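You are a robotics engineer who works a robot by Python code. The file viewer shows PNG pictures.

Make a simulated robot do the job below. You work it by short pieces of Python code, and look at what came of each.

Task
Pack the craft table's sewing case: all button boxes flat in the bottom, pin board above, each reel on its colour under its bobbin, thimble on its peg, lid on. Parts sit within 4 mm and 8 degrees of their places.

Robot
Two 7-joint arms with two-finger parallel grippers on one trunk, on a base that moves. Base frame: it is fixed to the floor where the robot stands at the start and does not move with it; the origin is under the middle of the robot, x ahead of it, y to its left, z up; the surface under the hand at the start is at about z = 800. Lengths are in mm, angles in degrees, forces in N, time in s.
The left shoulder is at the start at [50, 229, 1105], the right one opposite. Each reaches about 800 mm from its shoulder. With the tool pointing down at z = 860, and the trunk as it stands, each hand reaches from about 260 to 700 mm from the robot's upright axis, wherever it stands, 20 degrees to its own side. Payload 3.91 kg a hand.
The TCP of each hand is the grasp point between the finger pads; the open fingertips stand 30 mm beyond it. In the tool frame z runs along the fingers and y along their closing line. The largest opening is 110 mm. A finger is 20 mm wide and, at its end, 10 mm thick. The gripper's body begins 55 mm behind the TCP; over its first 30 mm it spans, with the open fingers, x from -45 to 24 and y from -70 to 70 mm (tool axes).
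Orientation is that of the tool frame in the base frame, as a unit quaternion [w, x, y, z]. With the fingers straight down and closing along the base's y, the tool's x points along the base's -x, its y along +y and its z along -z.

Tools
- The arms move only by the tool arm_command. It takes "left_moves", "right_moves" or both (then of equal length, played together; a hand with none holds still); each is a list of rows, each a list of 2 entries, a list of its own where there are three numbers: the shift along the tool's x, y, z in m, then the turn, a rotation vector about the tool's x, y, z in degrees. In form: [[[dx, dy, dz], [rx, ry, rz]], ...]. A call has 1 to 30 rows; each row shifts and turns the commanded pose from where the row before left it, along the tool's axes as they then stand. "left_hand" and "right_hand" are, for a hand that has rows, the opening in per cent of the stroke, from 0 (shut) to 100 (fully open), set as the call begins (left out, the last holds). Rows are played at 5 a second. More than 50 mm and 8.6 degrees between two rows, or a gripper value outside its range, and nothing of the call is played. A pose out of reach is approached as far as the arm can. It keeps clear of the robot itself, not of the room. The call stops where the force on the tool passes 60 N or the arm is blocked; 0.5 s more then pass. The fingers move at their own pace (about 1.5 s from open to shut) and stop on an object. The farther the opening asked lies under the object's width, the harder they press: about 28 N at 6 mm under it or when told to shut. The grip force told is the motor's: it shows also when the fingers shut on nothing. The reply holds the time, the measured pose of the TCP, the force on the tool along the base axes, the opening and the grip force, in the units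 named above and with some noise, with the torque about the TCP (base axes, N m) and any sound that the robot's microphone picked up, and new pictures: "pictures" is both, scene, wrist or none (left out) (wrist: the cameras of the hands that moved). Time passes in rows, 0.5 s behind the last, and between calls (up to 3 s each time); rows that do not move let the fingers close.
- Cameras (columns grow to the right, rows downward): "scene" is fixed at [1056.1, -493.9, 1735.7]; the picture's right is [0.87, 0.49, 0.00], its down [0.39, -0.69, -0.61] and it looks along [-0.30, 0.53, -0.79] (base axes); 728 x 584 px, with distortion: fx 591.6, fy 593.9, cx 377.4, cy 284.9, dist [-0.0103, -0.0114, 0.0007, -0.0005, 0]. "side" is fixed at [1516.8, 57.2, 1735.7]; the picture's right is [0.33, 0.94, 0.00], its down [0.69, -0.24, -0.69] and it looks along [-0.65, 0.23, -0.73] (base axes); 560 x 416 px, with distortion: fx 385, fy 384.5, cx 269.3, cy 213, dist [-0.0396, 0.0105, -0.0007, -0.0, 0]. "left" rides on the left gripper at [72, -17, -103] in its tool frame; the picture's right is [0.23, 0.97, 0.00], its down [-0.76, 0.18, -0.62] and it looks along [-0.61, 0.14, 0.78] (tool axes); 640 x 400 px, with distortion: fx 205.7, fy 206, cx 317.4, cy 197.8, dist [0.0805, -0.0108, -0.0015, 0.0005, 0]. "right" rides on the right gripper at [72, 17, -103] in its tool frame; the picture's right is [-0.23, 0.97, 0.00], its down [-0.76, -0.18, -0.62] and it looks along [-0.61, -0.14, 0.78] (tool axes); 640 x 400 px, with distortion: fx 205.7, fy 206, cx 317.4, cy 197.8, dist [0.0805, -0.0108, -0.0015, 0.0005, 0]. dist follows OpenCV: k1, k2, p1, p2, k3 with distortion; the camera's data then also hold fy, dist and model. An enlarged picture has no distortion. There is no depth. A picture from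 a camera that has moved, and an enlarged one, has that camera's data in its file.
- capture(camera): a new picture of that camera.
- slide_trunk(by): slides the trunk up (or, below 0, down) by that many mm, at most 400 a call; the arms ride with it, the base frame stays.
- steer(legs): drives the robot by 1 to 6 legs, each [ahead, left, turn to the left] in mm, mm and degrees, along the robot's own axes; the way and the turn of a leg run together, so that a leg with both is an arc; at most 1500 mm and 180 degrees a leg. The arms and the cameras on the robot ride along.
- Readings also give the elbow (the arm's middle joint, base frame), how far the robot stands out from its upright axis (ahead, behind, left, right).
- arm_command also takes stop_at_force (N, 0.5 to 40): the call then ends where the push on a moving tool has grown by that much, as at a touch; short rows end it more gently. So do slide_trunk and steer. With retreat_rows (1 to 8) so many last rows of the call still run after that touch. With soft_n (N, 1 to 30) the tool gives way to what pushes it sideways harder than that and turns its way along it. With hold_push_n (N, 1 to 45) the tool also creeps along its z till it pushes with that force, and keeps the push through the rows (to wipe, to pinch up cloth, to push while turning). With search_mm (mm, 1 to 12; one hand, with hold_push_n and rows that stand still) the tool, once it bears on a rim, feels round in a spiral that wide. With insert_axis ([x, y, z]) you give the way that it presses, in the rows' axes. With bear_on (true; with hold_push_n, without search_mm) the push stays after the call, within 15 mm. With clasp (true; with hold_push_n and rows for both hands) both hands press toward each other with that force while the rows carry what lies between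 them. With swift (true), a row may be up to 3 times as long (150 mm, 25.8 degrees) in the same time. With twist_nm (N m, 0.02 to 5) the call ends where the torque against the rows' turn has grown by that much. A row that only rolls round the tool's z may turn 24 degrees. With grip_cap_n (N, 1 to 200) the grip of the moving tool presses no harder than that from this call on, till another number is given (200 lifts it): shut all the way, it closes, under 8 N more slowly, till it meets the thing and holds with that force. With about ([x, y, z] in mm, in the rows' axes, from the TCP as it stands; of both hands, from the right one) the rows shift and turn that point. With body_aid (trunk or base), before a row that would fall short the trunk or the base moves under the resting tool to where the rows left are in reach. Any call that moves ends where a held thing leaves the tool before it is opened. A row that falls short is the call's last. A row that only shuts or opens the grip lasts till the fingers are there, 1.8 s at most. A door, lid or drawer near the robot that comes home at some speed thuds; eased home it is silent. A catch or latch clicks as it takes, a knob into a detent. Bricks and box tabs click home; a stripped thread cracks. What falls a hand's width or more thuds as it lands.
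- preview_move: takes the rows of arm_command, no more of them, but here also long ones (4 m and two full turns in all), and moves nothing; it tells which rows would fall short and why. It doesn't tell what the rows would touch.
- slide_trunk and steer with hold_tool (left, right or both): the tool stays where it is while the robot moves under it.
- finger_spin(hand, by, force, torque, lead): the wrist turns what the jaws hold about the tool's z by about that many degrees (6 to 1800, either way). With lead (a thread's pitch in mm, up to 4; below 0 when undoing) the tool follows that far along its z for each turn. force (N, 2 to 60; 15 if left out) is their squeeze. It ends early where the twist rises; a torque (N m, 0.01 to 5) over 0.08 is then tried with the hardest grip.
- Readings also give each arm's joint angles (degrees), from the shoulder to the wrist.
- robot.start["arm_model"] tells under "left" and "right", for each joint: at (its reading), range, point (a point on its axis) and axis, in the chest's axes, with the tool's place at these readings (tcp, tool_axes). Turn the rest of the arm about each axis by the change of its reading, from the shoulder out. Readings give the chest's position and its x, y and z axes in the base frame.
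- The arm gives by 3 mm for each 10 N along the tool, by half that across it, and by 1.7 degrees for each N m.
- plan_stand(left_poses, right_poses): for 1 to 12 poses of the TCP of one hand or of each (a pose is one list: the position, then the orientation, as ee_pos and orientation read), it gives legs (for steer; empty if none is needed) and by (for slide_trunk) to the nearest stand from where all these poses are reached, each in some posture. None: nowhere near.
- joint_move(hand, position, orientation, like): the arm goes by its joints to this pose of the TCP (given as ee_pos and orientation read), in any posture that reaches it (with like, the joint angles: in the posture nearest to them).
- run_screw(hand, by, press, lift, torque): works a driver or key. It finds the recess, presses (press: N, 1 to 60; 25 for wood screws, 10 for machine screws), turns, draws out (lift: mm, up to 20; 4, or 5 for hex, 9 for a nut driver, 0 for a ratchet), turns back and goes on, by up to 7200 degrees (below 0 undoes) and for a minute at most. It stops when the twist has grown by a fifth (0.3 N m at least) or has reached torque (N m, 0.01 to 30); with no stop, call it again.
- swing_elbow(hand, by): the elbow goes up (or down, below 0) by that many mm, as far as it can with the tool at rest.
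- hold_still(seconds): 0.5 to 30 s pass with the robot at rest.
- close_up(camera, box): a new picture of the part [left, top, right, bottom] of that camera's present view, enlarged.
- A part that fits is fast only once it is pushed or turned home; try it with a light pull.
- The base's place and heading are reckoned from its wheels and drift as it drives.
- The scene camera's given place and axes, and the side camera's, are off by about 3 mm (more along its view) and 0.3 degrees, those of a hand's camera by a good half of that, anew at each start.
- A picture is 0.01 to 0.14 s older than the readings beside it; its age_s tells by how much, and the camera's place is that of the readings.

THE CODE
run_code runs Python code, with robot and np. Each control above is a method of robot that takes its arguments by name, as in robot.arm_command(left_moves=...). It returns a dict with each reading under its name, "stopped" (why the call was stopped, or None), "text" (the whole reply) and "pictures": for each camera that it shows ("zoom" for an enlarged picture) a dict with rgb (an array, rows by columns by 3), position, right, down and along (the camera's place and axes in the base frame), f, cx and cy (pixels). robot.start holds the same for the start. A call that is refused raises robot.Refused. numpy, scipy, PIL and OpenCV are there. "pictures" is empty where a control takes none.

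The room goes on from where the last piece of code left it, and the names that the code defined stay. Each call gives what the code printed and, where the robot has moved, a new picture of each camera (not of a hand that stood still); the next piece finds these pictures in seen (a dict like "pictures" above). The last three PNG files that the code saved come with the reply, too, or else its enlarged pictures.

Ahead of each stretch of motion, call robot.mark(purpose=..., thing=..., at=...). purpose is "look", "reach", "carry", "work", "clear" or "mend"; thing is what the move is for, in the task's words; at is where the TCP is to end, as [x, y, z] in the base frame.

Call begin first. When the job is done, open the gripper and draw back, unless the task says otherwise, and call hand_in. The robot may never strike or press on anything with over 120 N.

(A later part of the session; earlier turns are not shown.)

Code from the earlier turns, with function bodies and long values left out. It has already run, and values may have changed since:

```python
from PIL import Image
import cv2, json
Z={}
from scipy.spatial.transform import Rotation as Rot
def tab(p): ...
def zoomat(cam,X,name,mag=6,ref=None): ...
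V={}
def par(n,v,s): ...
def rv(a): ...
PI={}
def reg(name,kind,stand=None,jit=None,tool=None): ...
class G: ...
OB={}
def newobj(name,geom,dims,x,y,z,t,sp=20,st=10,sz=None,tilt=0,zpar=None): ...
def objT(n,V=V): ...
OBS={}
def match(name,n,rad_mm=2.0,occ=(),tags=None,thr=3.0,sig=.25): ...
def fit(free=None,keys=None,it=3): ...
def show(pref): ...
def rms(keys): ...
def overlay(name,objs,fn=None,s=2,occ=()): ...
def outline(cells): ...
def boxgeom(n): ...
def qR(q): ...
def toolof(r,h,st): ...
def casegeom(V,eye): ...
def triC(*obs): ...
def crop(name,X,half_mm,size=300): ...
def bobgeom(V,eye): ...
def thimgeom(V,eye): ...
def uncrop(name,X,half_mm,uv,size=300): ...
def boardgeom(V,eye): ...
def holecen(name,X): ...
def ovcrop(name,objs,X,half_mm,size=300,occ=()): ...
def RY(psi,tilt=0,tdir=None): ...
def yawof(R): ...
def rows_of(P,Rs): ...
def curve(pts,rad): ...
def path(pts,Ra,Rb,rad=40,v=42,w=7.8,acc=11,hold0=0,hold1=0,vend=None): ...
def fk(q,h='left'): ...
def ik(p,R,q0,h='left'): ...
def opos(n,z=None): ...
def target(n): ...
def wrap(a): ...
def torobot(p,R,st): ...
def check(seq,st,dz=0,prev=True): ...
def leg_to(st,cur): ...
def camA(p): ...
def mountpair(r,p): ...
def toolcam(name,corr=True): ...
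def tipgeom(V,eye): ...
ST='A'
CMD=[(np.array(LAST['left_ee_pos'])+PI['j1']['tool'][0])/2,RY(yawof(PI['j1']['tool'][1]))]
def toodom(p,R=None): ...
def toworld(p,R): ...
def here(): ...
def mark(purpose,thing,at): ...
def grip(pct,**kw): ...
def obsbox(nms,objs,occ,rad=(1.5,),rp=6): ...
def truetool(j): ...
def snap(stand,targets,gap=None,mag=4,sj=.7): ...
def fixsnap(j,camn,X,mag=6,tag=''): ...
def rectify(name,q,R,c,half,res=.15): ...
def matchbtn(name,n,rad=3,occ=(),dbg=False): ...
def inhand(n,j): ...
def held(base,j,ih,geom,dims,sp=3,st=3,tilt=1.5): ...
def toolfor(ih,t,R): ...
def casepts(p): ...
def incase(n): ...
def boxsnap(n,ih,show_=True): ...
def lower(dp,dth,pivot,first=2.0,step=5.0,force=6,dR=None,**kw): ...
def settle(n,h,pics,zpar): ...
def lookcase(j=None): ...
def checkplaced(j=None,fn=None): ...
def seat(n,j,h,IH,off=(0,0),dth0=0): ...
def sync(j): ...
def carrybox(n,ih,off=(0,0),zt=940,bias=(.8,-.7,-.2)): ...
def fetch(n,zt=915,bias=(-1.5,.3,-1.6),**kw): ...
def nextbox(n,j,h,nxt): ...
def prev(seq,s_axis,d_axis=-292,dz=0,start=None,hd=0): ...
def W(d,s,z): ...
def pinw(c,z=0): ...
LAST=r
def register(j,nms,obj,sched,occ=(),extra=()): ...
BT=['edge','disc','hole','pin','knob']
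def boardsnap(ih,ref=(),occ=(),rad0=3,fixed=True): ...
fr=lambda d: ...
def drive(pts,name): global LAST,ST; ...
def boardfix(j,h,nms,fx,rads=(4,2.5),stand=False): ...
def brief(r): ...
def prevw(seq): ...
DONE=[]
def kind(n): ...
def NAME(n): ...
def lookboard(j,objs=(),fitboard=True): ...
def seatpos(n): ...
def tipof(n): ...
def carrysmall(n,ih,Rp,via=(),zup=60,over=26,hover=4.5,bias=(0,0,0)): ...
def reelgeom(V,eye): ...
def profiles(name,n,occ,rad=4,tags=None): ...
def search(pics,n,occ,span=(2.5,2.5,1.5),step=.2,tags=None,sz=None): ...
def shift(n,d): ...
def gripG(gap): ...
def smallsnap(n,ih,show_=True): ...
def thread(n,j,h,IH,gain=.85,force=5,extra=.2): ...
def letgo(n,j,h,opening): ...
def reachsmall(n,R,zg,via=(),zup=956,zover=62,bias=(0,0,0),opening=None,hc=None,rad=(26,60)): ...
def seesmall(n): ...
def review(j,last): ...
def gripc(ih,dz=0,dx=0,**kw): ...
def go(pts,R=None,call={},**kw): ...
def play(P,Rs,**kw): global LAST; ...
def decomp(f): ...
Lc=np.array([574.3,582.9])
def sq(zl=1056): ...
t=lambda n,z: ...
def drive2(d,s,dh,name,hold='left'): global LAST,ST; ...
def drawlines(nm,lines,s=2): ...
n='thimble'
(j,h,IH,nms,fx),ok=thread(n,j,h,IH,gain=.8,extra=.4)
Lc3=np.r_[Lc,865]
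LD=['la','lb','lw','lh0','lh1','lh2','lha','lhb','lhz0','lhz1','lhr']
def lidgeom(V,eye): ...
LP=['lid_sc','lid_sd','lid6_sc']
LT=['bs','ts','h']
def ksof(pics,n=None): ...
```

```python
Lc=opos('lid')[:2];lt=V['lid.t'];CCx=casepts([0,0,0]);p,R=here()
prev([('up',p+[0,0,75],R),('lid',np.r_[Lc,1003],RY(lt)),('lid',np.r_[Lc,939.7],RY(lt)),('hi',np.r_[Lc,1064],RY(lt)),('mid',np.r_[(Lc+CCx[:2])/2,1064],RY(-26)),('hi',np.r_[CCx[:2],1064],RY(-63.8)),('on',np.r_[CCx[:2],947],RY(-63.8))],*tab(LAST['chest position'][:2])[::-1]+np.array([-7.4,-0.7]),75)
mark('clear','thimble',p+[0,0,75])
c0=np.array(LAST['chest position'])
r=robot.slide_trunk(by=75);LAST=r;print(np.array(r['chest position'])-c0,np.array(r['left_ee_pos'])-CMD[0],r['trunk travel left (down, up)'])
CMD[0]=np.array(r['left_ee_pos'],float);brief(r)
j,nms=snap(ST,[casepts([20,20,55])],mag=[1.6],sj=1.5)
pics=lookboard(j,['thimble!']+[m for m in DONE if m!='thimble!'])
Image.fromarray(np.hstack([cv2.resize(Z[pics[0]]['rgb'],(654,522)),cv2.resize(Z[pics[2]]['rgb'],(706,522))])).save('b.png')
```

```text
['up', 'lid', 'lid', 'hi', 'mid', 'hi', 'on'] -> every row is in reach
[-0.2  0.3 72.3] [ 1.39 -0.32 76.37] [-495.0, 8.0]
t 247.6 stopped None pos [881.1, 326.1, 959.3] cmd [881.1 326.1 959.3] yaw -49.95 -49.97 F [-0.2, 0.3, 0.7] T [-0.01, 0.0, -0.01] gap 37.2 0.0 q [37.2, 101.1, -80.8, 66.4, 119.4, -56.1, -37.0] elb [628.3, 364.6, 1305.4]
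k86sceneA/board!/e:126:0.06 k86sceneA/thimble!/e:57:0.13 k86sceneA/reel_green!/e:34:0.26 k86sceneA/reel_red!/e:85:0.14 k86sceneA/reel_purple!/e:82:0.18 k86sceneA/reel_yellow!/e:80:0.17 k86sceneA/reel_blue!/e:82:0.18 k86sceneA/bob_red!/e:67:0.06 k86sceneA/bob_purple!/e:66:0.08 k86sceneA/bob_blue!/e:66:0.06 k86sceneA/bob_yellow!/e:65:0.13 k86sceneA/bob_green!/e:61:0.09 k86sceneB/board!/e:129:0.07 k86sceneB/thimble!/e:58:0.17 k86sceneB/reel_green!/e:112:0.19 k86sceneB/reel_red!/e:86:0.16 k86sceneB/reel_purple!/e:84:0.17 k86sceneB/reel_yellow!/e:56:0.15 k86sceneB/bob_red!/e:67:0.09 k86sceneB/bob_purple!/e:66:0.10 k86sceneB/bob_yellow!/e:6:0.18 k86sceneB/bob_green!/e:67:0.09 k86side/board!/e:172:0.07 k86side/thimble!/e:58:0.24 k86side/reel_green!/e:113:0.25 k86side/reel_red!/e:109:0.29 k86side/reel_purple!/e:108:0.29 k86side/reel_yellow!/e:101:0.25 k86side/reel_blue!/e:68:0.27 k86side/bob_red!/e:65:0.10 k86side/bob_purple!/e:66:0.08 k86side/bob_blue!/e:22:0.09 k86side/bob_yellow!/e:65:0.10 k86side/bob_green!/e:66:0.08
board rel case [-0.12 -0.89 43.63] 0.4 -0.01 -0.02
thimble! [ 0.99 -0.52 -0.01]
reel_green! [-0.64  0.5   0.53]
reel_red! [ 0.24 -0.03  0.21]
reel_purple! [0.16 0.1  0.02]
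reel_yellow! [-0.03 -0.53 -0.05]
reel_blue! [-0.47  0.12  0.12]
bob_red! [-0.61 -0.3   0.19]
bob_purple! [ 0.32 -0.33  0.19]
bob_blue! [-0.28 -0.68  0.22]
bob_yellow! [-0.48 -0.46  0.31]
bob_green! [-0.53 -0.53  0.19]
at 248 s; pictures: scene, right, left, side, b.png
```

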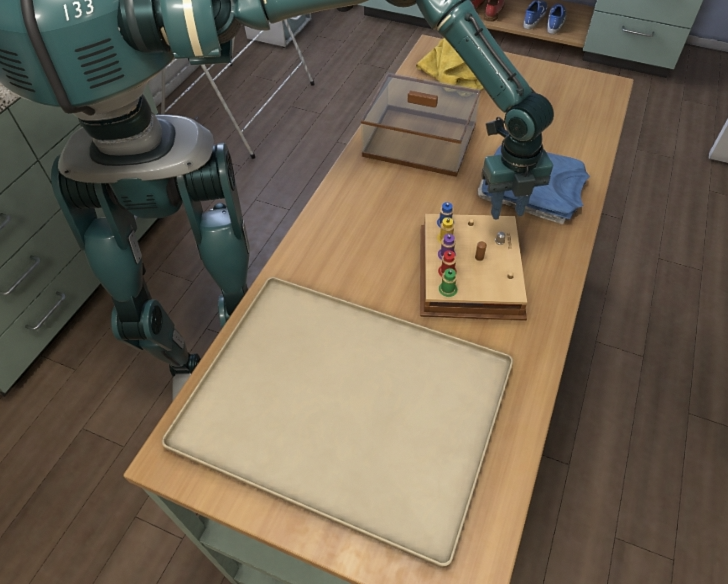

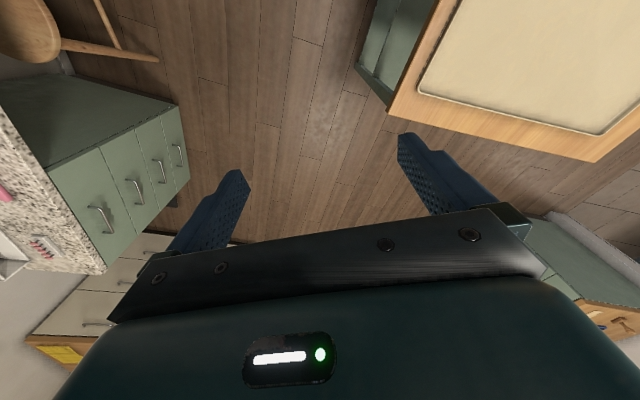

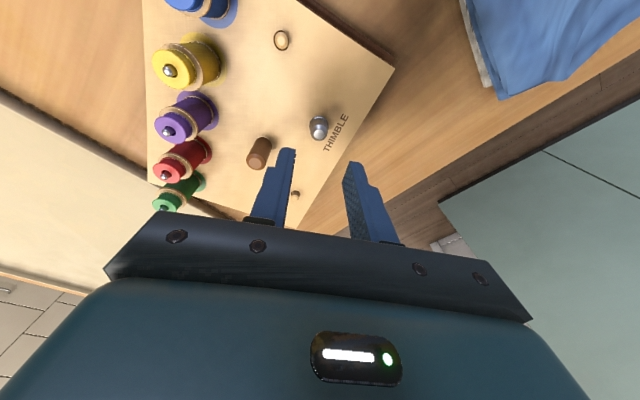

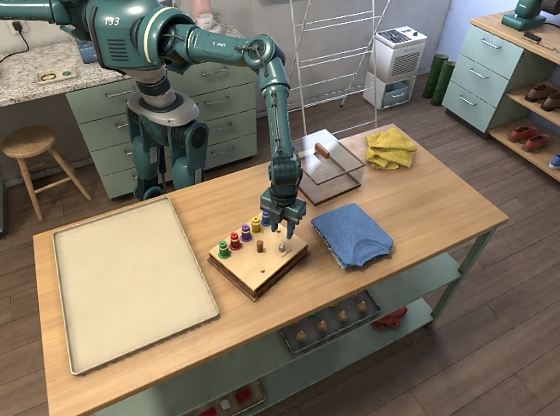

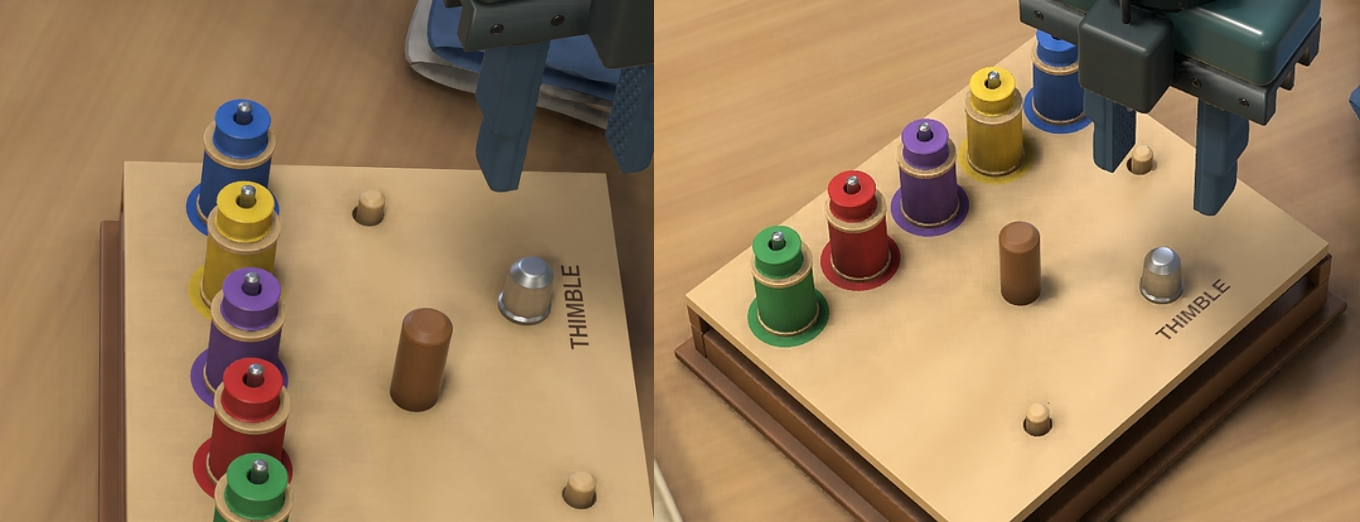

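```python
g=np.r_[Lc,939.7];p0=here()[0]
PP=[CMD[0]];RR=[CMD[1]]
for p_,R_ in((np.r_[Lc,1003],RY(lt)),(g,RY(lt)),(np.r_[Lc,1064],RY(lt)),(np.r_[(Lc+CCx[:2])/2,1064],RY(-26)),(np.r_[CCx[:2],1064],RY(-63.8)),(np.r_[CCx[:2],947],RY(-63.8)),(np.r_[CCx[:2],1030],RY(-63.8))):
    a,b=toodom(p_,R_);PP.append(a);RR.append(b)
t_=robot.preview_move(left_moves=rows_of(PP,RR))['text'];print(t_);assert 'every row is in reach' in t_
mark('reach','lid',g)
mid=p0+(np.r_[Lc,p0[2]]-p0)*.45;mid[2]=1003
r=go([mid,np.r_[Lc,1003],g+[0,0,1.0]],RY(lt),rad=[90,30],hold1=55,v=46,w=8.3)
def lidsnap(c,R_=None):
    j,nms=snap(ST,[c+[0,0,120],c+[0,0,60]],mag=[3.0,1.25],sj=1.5)
    return j,nms
j,nms=lidsnap(opos('lid'))
for rad in(3,2,1.2,.8):
    for nm in nms: match(nm,'lid',rad,tags=LT,thr=4,sig=max(.25,rad/4))
    fit(lambda d:d.startswith(j+'.'),ksof(nms),it=2)
rms(ksof(nms));show([j+'.']);sync(j);IH=inhand('lid',j);print(IH[1],np.degrees(Rot.from_matrix(IH[0]@RY(0)).as_rotvec()))
Image.fromarray(np.vstack([overlay(nm,['lid'],s=1.5) for nm in nms])).save('a.png')
```

```text
every row is in reach
t 250.9 stopped None pos [570.5, 590.5, 940.2] cmd [571.71 589.11 940.5 ] yaw 10.78 10.66 F [-0.4, -0.2, 0.4] T [0.01, 0.01, -0.02] gap 37.2 0.0 q [61.6, 140.6, -139.5, 85.0, 142.7, -33.7, -29.6] elb [437.6, 466.3, 1368.7]
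j87_0/lid/e:70:0.07 j87_1/lid/e:126:0.12
j87.x=-0.41(0.09) j87.y=-0.27(0.05) j87.z=-0.23(0.07) j87.a=0.05(0.03) j87.b=0.09(0.03) j87.c=-0.02(0.04)
sync [-2.07  1.28 -2.09] [-0.07 -0.42  0.1 ]
[ -0.82  -1.3  140.23] [-0.14  0.4   0.1 ]
at 251 s; pictures: scene, left, side, a.png
```

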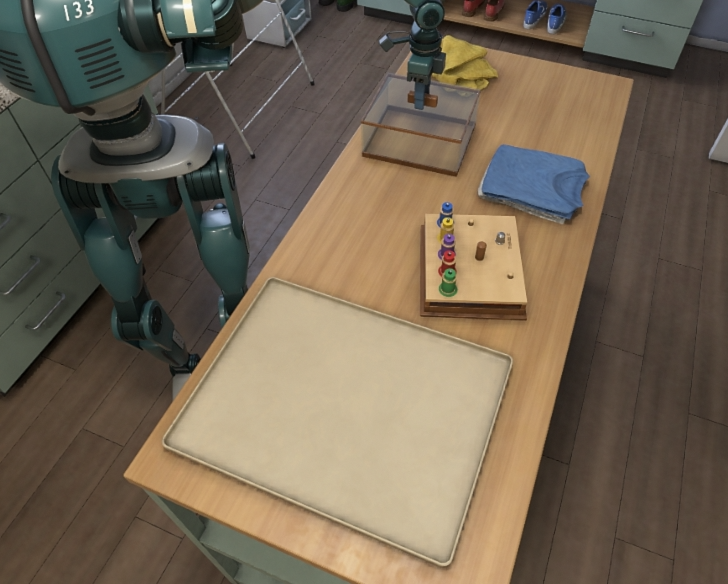

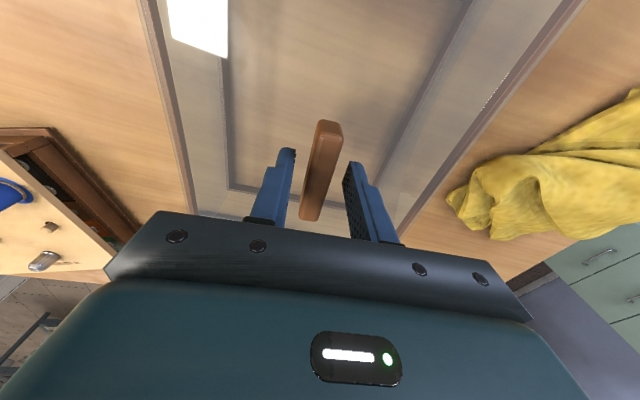

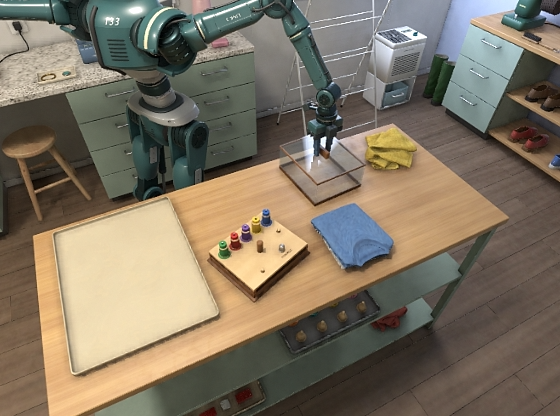

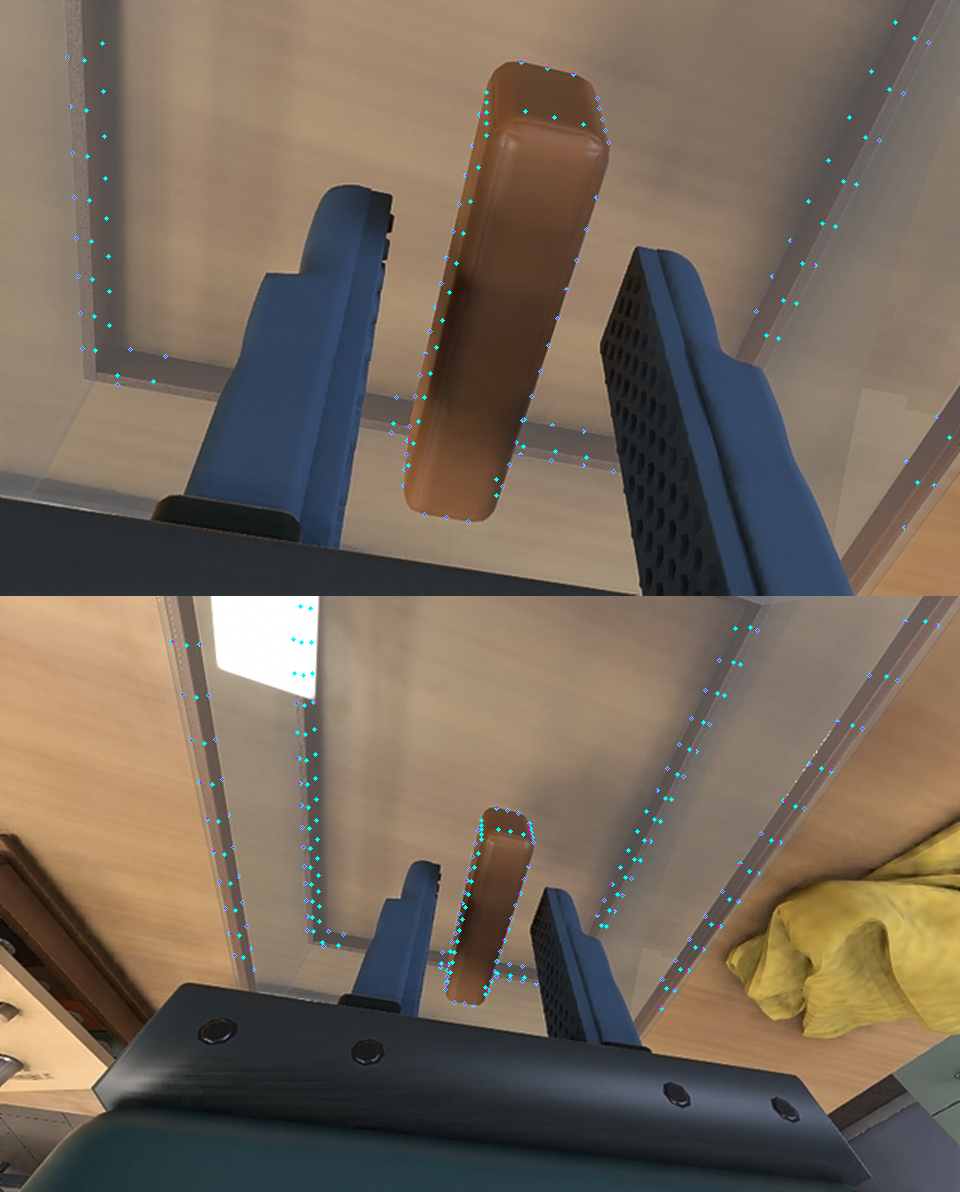

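```python
r,IH=gripc(IH,dx=-.6,grip_cap_n=200)
print(r['left_finger_gap'],r['left_finger_force'],r.get('left_mean force'))
j,nms=lidsnap(opos('lid'))
fx=[fixsnap(j,'scene',opos('lid')+[0,0,60],4.2),fixsnap(j,'side',opos('lid')+[0,0,60],4.6)]
newobj('lid1',lidgeom,LD,V['lid.x'],V['lid.y'],V['lid.z'],V['lid.t'],sp=1,st=1,sz=.2,tilt=.3)
for rad in(2,1.2,.8):
    for nm in nms+fx: match(nm,'lid1',rad,tags=LT,thr=4,sig=max(.25,rad/4))
    fit(lambda d:d.startswith(j+'.') or d.startswith('lid1.'),ksof(nms+fx),it=2)
rms(ksof(nms+fx));show([j+'.','lid1.']);IH=inhand('lid1',j);print(IH[1],np.degrees(Rot.from_matrix(IH[0]@RY(0)).as_rotvec()))
p,R=truetool(j);print('true-cmd',p-here()[0],np.degrees(Rot.from_matrix(R@here()[1].T).as_rotvec()))
```

```text
t 252.0 stopped None pos [571.4, 588.6, 940.5] cmd [570.36 589.48 938.41] yaw 10.67 10.66 F [0.1, 0.3, 0.4] T [-0.01, -0.03, -0.05] gap 15.6 28.3 q [61.4, 140.3, -139.3, 85.2, 142.7, -33.6, -29.3] elb [439.4, 464.6, 1368.6]
15.6 28.3 [0.15, -0.04, -0.35]
j88_0/lid1/e:50:0.22 j88_1/lid1/e:97:0.50 j88_scene/lid1/e:277:0.09 j88_side/lid1/e:232:0.12
j88.x=-0.10(0.12) j88.y=-2.04(0.11) j88.z=0.67(0.13) j88.a=0.48(0.04) j88.b=0.14(0.04) j88.c=-0.11(0.05) lid1.x=572.21(0.07) lid1.y=581.08(0.10) lid1.t=10.63(0.03) lid1.z=798.41(0.08) lid1.a=-0.02(0.02) lid1.b=-0.04(0.02)
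[  0.05  -1.1  142.42] [0.46 0.29 0.01]
true-cmd [ 0.68 -0.85  2.22] [ 0.48 -0.24 -0.  ]
at 252 s; pictures: scene, left, side, 790_zoom.png, 791_zoom.png, 792_zoom.png
```

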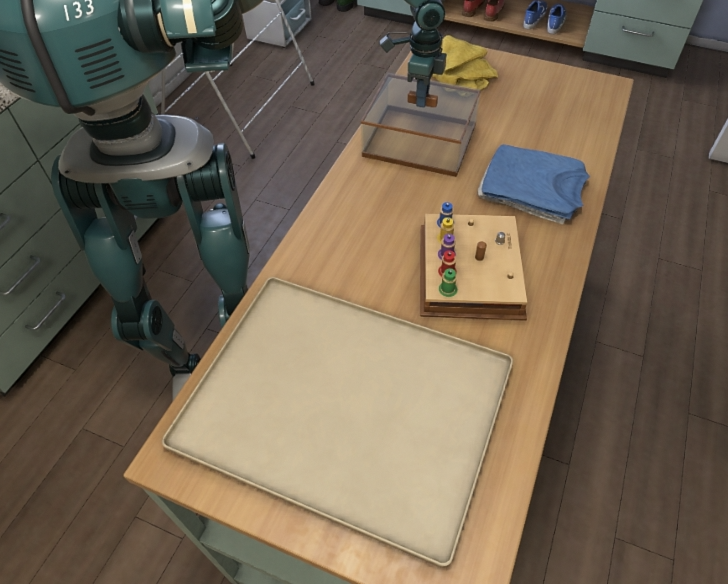

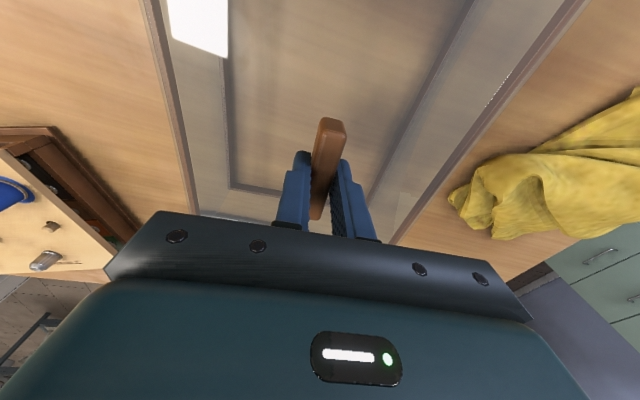

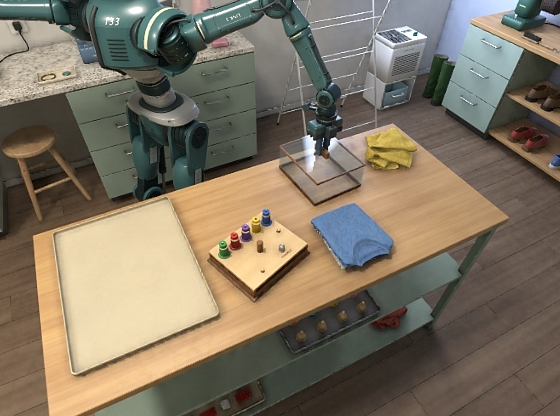

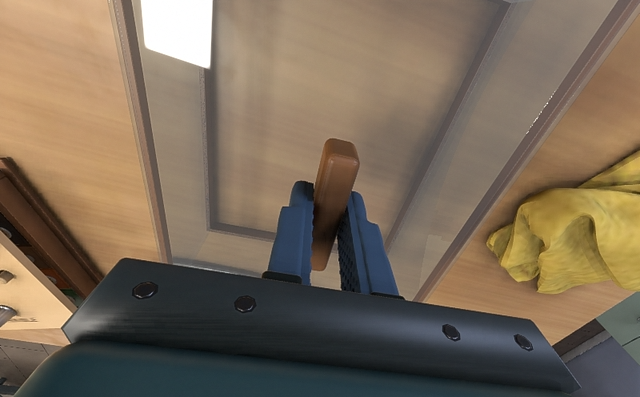

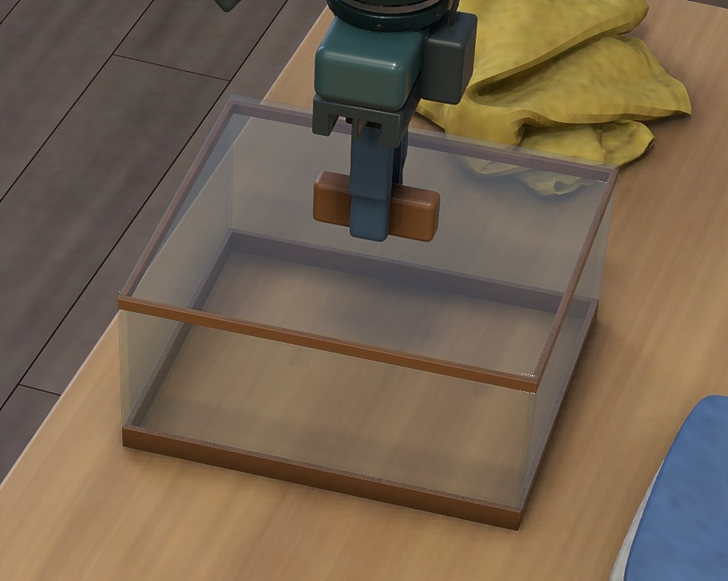

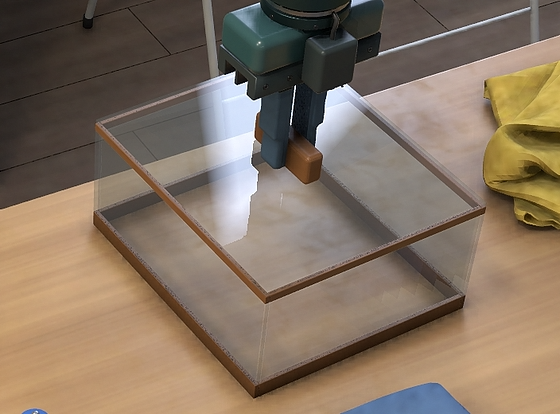

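```python
def refitj(j,nms,obj,init,tags=LT,sched=(3,2,1.2,.8)):
    for k,a in zip('xyz',init): V[j+'.'+k]=a
    for k in 'abc': V[j+'.'+k]=0
    for rad in sched:
        for nm in nms: match(nm,obj,rad,tags=tags,thr=4,sig=max(.25,rad/4))
        fit(lambda d:d.startswith(j+'.'),ksof(nms),it=2)
    rms(ksof(nms));show([j+'.'])
refitj(j,nms,'lid1',CMD[0]-PI[j]['tool'][0])
IH=inhand('lid1',j);print(IH[1],np.degrees(Rot.from_matrix(IH[0]@RY(0)).as_rotvec()))
p,R=truetool(j);print('true-cmd',p-here()[0],np.degrees(Rot.from_matrix(R@here()[1].T).as_rotvec()))
Image.fromarray(np.vstack([overlay(nm,['lid1'],s=1.5) for nm in nms])).save('a.png')
```

```text
j88_0/lid1/e:60:0.05 j88_1/lid1/e:110:0.12
j88.x=0.39(0.09) j88.y=-1.50(0.06) j88.z=-1.46(0.07) j88.a=-0.08(0.03) j88.b=-0.04(0.03) j88.c=-0.04(0.04)
[  0.81  -0.09 140.29] [-0.13  0.37  0.08]
true-cmd [ 1.17 -0.31  0.09] [-0.08 -0.43  0.08]
at 252 s; pictures: a.png
```

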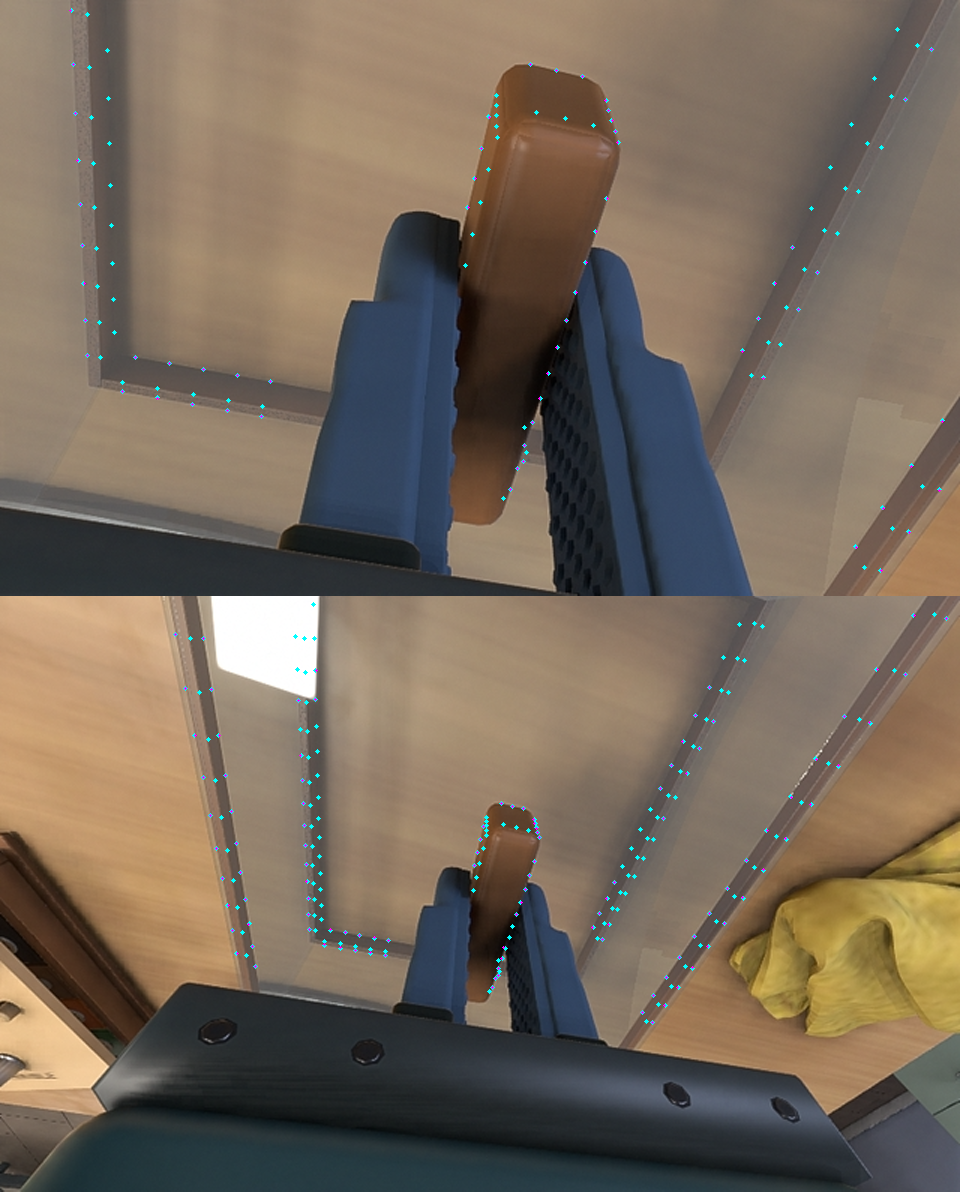

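```python
LIDT=V['case.t']-90+.15;LIDC=casepts([-.05,-.5,V['czpl']])
pF,RF=toolfor(IH,LIDC,rv([0,0,LIDT]));print(LIDC,pF)
mark('carry','lid',pF)
p0=here()[0];pH=pF+[0,0,857.5-LIDC[2]]
r=go([np.r_[p0[:2],1064],np.r_[pH[:2],1064],pH],RF,rad=[55,24],hold0=60,hold1=75,v=40,w=7.8)
print(r['left_wrist_force'],r['left_wrist_torque'])
def lidlook(IH):
    p,Rt=here();b=p+Rt@IH[1]
    j,nms=snap(ST,[b+[0,0,120],b+[0,0,60]],mag=[3.0,1.25],sj=1.5)
    for k,a in zip('xyz',CMD[0]-PI[j]['tool'][0]): V[j+'.'+k]=a/2
    fx=[fixsnap(j,'scene',b+[0,0,40],3.2),fixsnap(j,'side',b+[0,0,40],3.8)]
    h=held('lid',j,IH,lidgeom,LD,sp=3,st=1.5,tilt=1)
    d,s1,s0=search(fx,h,[h],span=(4,4,4),step=.4,tags=LT);shift(h,d);print('search',d,round(s1,2),round(s0,2))
    for rad in(1.6,1.0,.7):
        for nm in fx: match(nm,h,rad,tags=LT,thr=4,sig=max(.25,rad/4))
        fit(lambda d:d.startswith(h+'.'),ksof(fx,h),it=2)
    rms(ksof(fx,h));R,t=objT(h);Rc,tc=objT('case')
    print('lid rel case',Rc.T@(t-tc),'yaw',round(wrap(V[h+'.t']+90-V['case.t']),2),'tilt',round(V[h+'.a'],2),round(V[h+'.b'],2))
    Image.fromarray(overlay(fx[0],[h],s=1.6)).save('a.png');Image.fromarray(overlay(fx[1],[h],s=2)).save('b.png')
    return j,h,nms,fx
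j,h,nms,fx=lidlook(IH)
```

```text
[846.54 259.44 806.21] [846.85 259.71 946.51]
t 256.5 stopped None pos [846.2, 265.6, 999.8] cmd [846.61 267.51 997.59] yaw -63.5 -63.56 F [-0.2, -0.5, -4.8] T [0.02, 0.0, 0.02] gap 15.6 27.8 q [10.7, 112.2, -59.4, 84.6, 125.5, -49.1, -40.7] elb [624.0, 346.1, 1377.0]
[-0.2, -0.5, -4.8] [0.02, 0.0, 0.02]
search [ 0.4 -0.8 -0. ] 0.28 0.12
j89_scene/lid@j89/e:232:0.24 j89_side/lid@j89/e:250:0.13
lid rel case [-1.09 -1.83 59.14] yaw 0.19 tilt -0.45 0.02
at 256 s; pictures: scene, left, side, a.png, b.png
```

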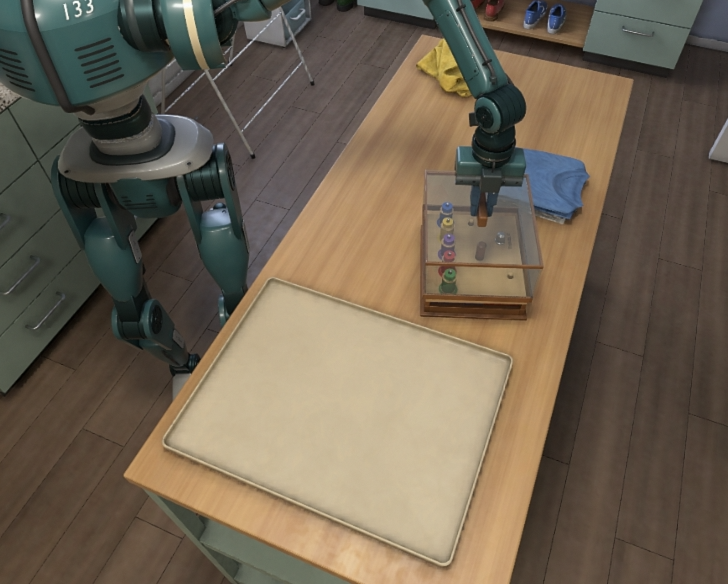

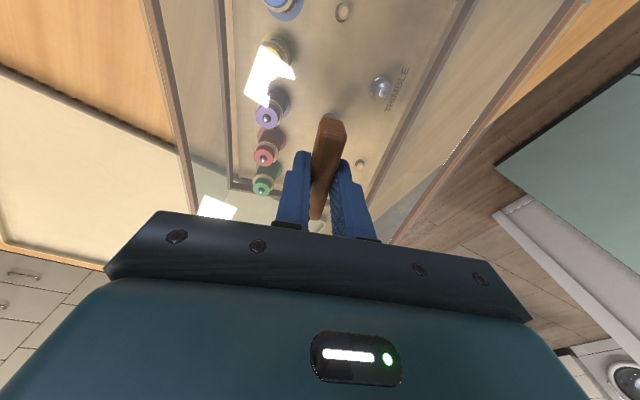

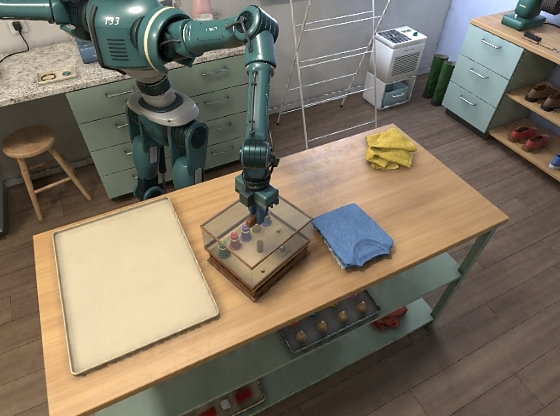

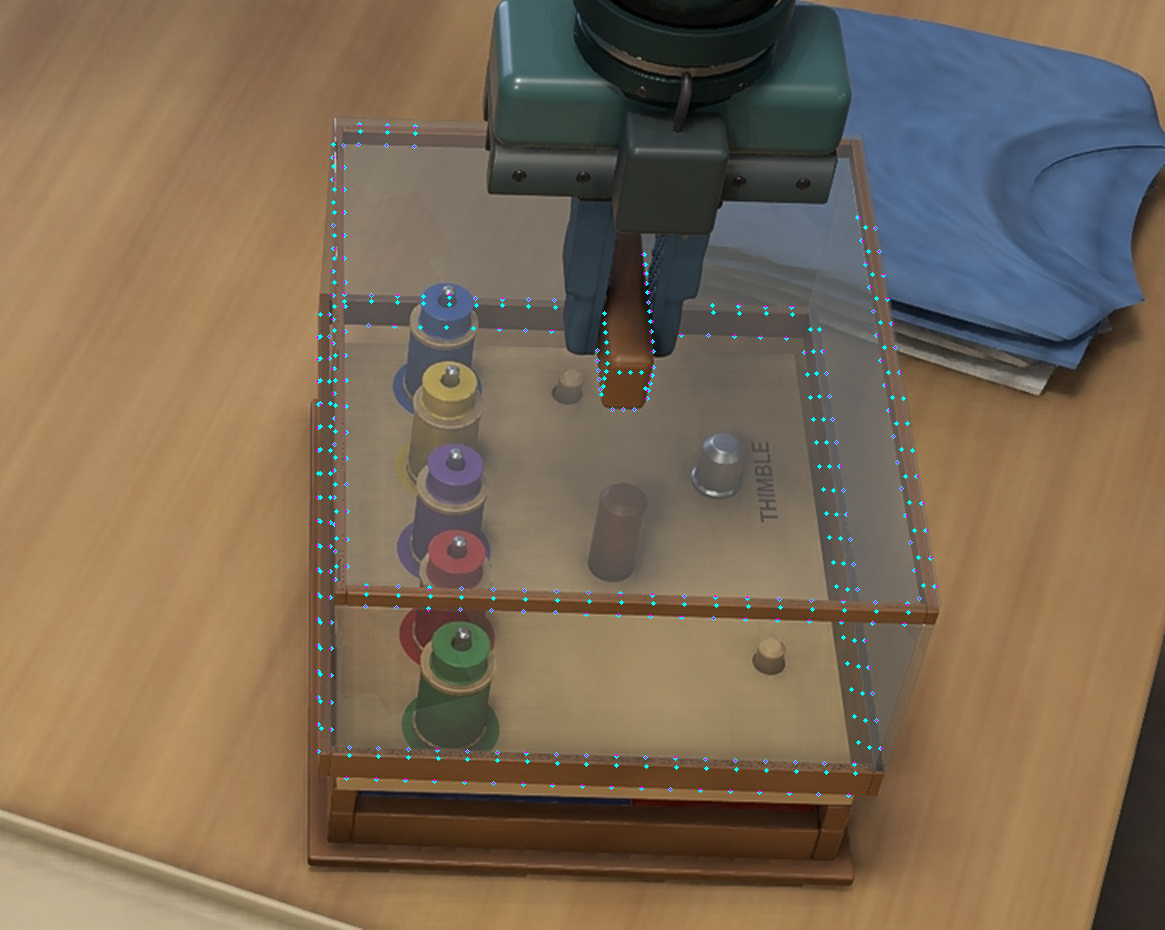

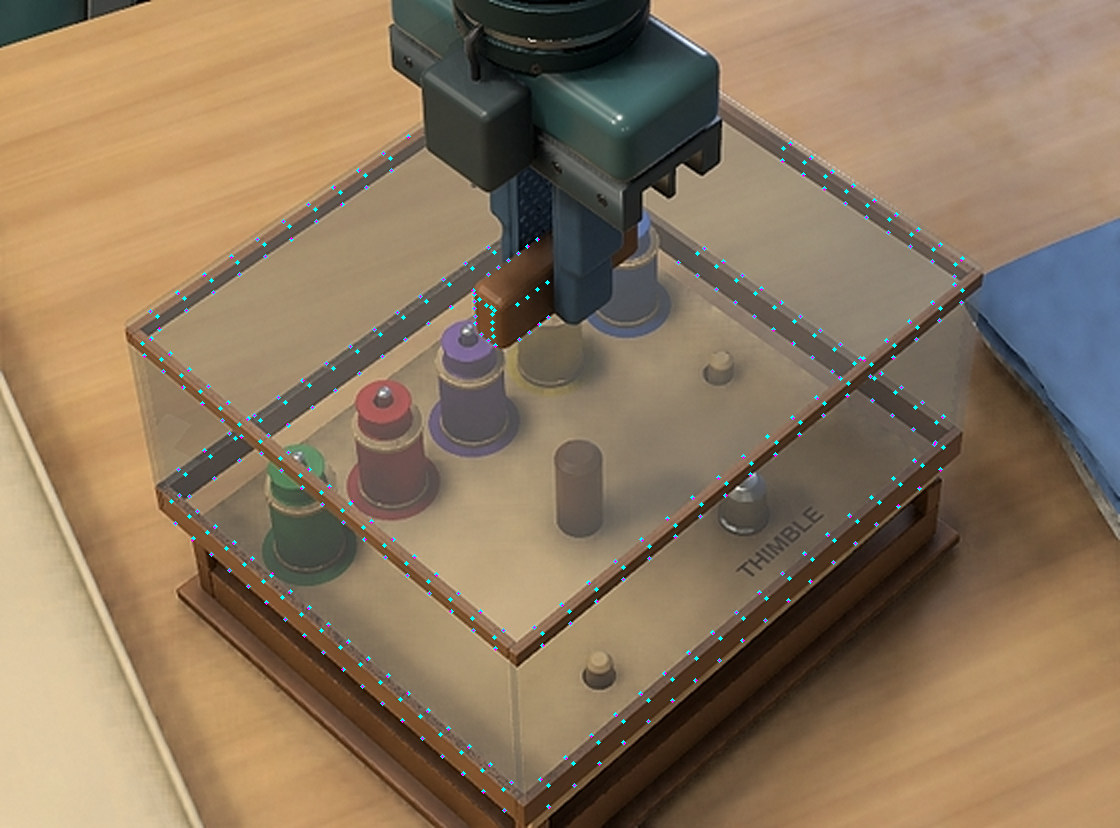

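```python
def lidcheck(j,h,nms,fx,IH):
    R,t=objT(h);p,Rt=toolfor(IH,t,R);refitj(j,nms,h,toodom(p)-PI[j]['tool'][0],sched=(2,1.2,.8))
    occ=['board!','case',h]+DONE
    for rad in(1.2,.8):
        for nm in nms+fx:
            match(nm,h,rad,tags=LT,thr=4,occ=['board!']+DONE)
            match(nm,'board!',rad,occ=occ,tags=BT,thr=3)
            for m in DONE:
                if m.startswith('bob'): match(nm,m,rad,occ=occ,thr=3)
        fit(lambda d:d.startswith(j+'.') or d.startswith(h+'.'),ksof(nms+fx),it=2)
    rms([k for k in ksof(nms+fx) if k[1] in(h,'board!')]);show([j+'.'])
    R,t=objT(h);Rc,tc=objT('case')
    print('lid rel case',Rc.T@(t-tc),'yaw',round(wrap(V[h+'.t']+90-V['case.t']),2),'tilt',round(V[h+'.a'],2),round(V[h+'.b'],2))
    ih=inhand(h,j);print(ih[1],np.degrees(Rot.from_matrix(ih[0]@RY(0)).as_rotvec()))
    p,R=truetool(j);print('true-cmd',p-here()[0],np.degrees(Rot.from_matrix(R@here()[1].T).as_rotvec()))
    Image.fromarray(np.vstack([overlay(nm,[h,'board!'],s=1.5,occ=occ) for nm in nms])).save('a.png');return ih
IH2=lidcheck(j,h,nms,fx,IH)
```

```text
j89_0/lid@j89/e:76:0.08 j89_1/lid@j89/e:143:0.12
j89.x=0.96(0.07) j89.y=-0.58(0.08) j89.z=-1.19(0.06) j89.a=-0.17(0.03) j89.b=0.12(0.03) j89.c=-0.01(0.03)
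j89_0/lid@j89/e:73:0.10 j89_0/board!/e:60:0.17 j89_1/lid@j89/e:141:0.11 j89_1/board!/e:106:0.31 j89_scene/lid@j89/e:231:0.22 j89_scene/board!/e:139:0.12 j89_side/lid@j89/e:250:0.18 j89_side/board!/e:142:0.14
j89.x=0.79(0.06) j89.y=-0.48(0.07) j89.z=-1.15(0.07) j89.a=-0.15(0.03) j89.b=0.05(0.03) j89.c=-0.09(0.02)
lid rel case [-1.02 -1.76 59.12] yaw 0.15 tilt -0.42 -0.02
[  0.68  -0.06 140.15] [-0.1   0.34  0.06]
true-cmd [-0.46 -0.54  0.38] [-0.37 -0.03 -0.02]
at 256 s; pictures: a.png
```

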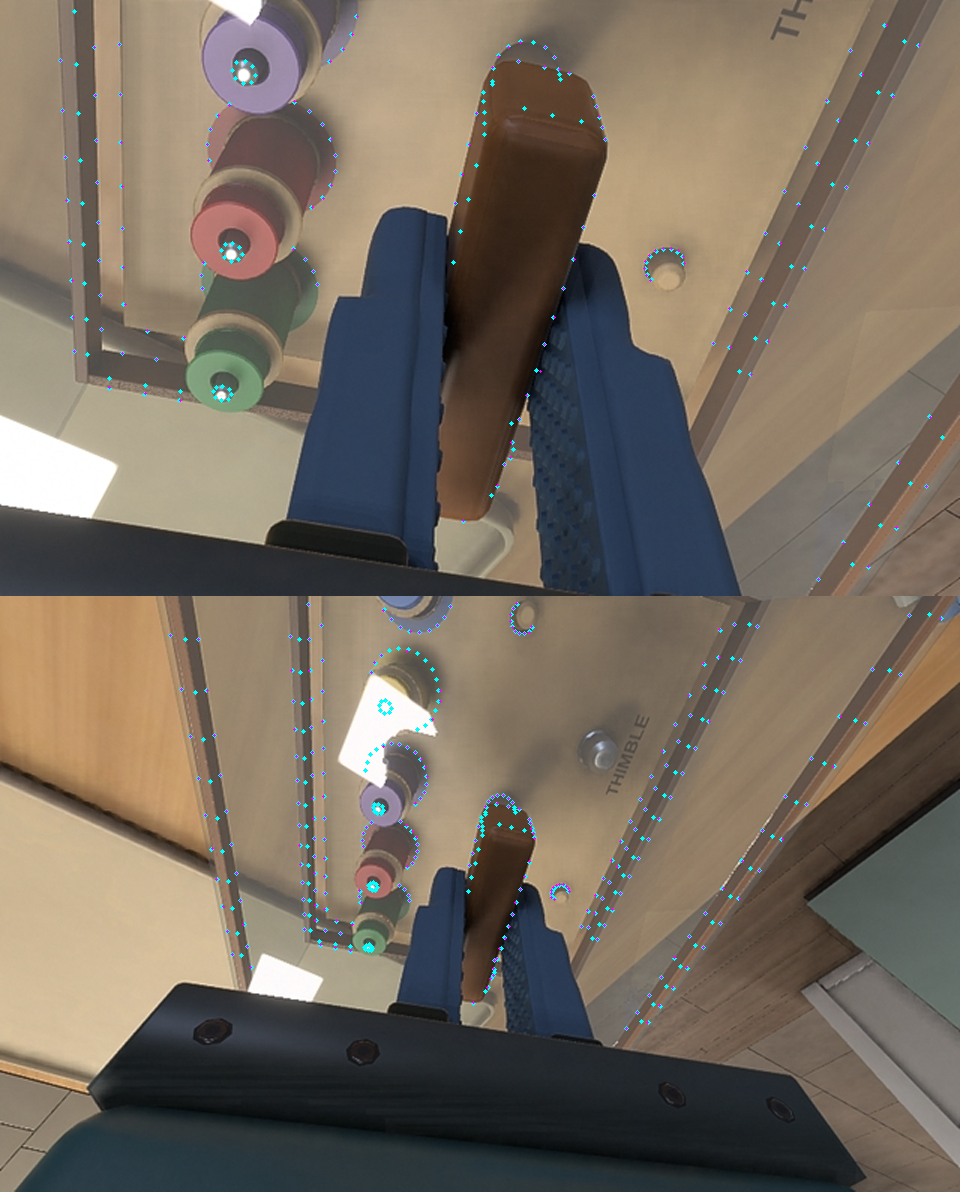

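```python
sync(j);R,t=objT(h);e=LIDC-t;print(e)
p,Rc_=here();Rd=rv([-.85*V[h+'.a'],-.85*V[h+'.b'],0]);p1=t+Rd@(p-t)+[.85*e[0],.85*e[1],0];R1=Rd@Rc_
D=-e[2]+1.0
zs=np.r_[1.2,3.5,6.5,9.5,np.linspace(13,D-6.5,8),D-3.2,D-1.2,D]
PP=[toodom(p1-[0,0,z],R1) for z in zs]
mark('carry','lid',p1-[0,0,D])
r=play([CMD[0]]+[a for a,b in PP],[CMD[1]]+[b for a,b in PP],stop_at_force=6)
print(r['text'][:420])
j,h,nms,fx=lidlook(IH2)
```

```text
sync [-0.46 -0.54  0.38] [-0.37 -0.03 -0.02]
[  0.32   1.56 -51.81]
t 260.4 stopped stopped in row 15 (left hand): the force on the tool changed by as much as was asked; the commanded pose now lies on the row's line, as far along as the tool got pos [847.6, 267.0, 948.5] cmd [847.6 267.  948.5] yaw -63.6 -63.56 F [-1.4, 0.9, -2.4] T [-0.03, 0.0, -0.01] gap 15.6 27.3 q [8.7, 104.8, -59.4, 80.4, 121.6, -45.9, -39.6] elb [634.1, 347.4, 1339.0]
   !! ["stopped in row 15 (left hand): the force on the tool changed by as much as was asked; the commanded pose now lies on the row's line, as far along as the tool got"]
t: 260.4
left_ee_pos: [847.6, 267.0, 948.5]
left_orientation: [0.001, 0.527, 0.85, -0.002]
left_wrist_force: [-1.4, 0.9, -2.4]
left_wrist_torque: [-0.03, 0.0, -0.01]
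left_finger_gap: 15.6
left_finger_force: 27.3
left_joint angles: [8.7, 104.8, -59.4, 80.4, 121.6, -45.9, -39.6]
left_elbow: [634.1, 347.4, 1339.0]
right_ee_pos: [322.3, -366.3, 1256.7]
right_orientation: [0.0, 0.469, 0.883, 0.0]
right_wrist_force: [-0.3,
search [ 0.4 -0.  -1.2] 0.23 0.11
j90_scene/lid@j90/e:215:0.32 j90_side/lid@j90/e:190:0.29
lid rel case [ 1.65 -1.3   7.75] yaw 0.01 tilt -0.07 -0.19
at 260 s; pictures: scene, left, side, a.png, b.png
```

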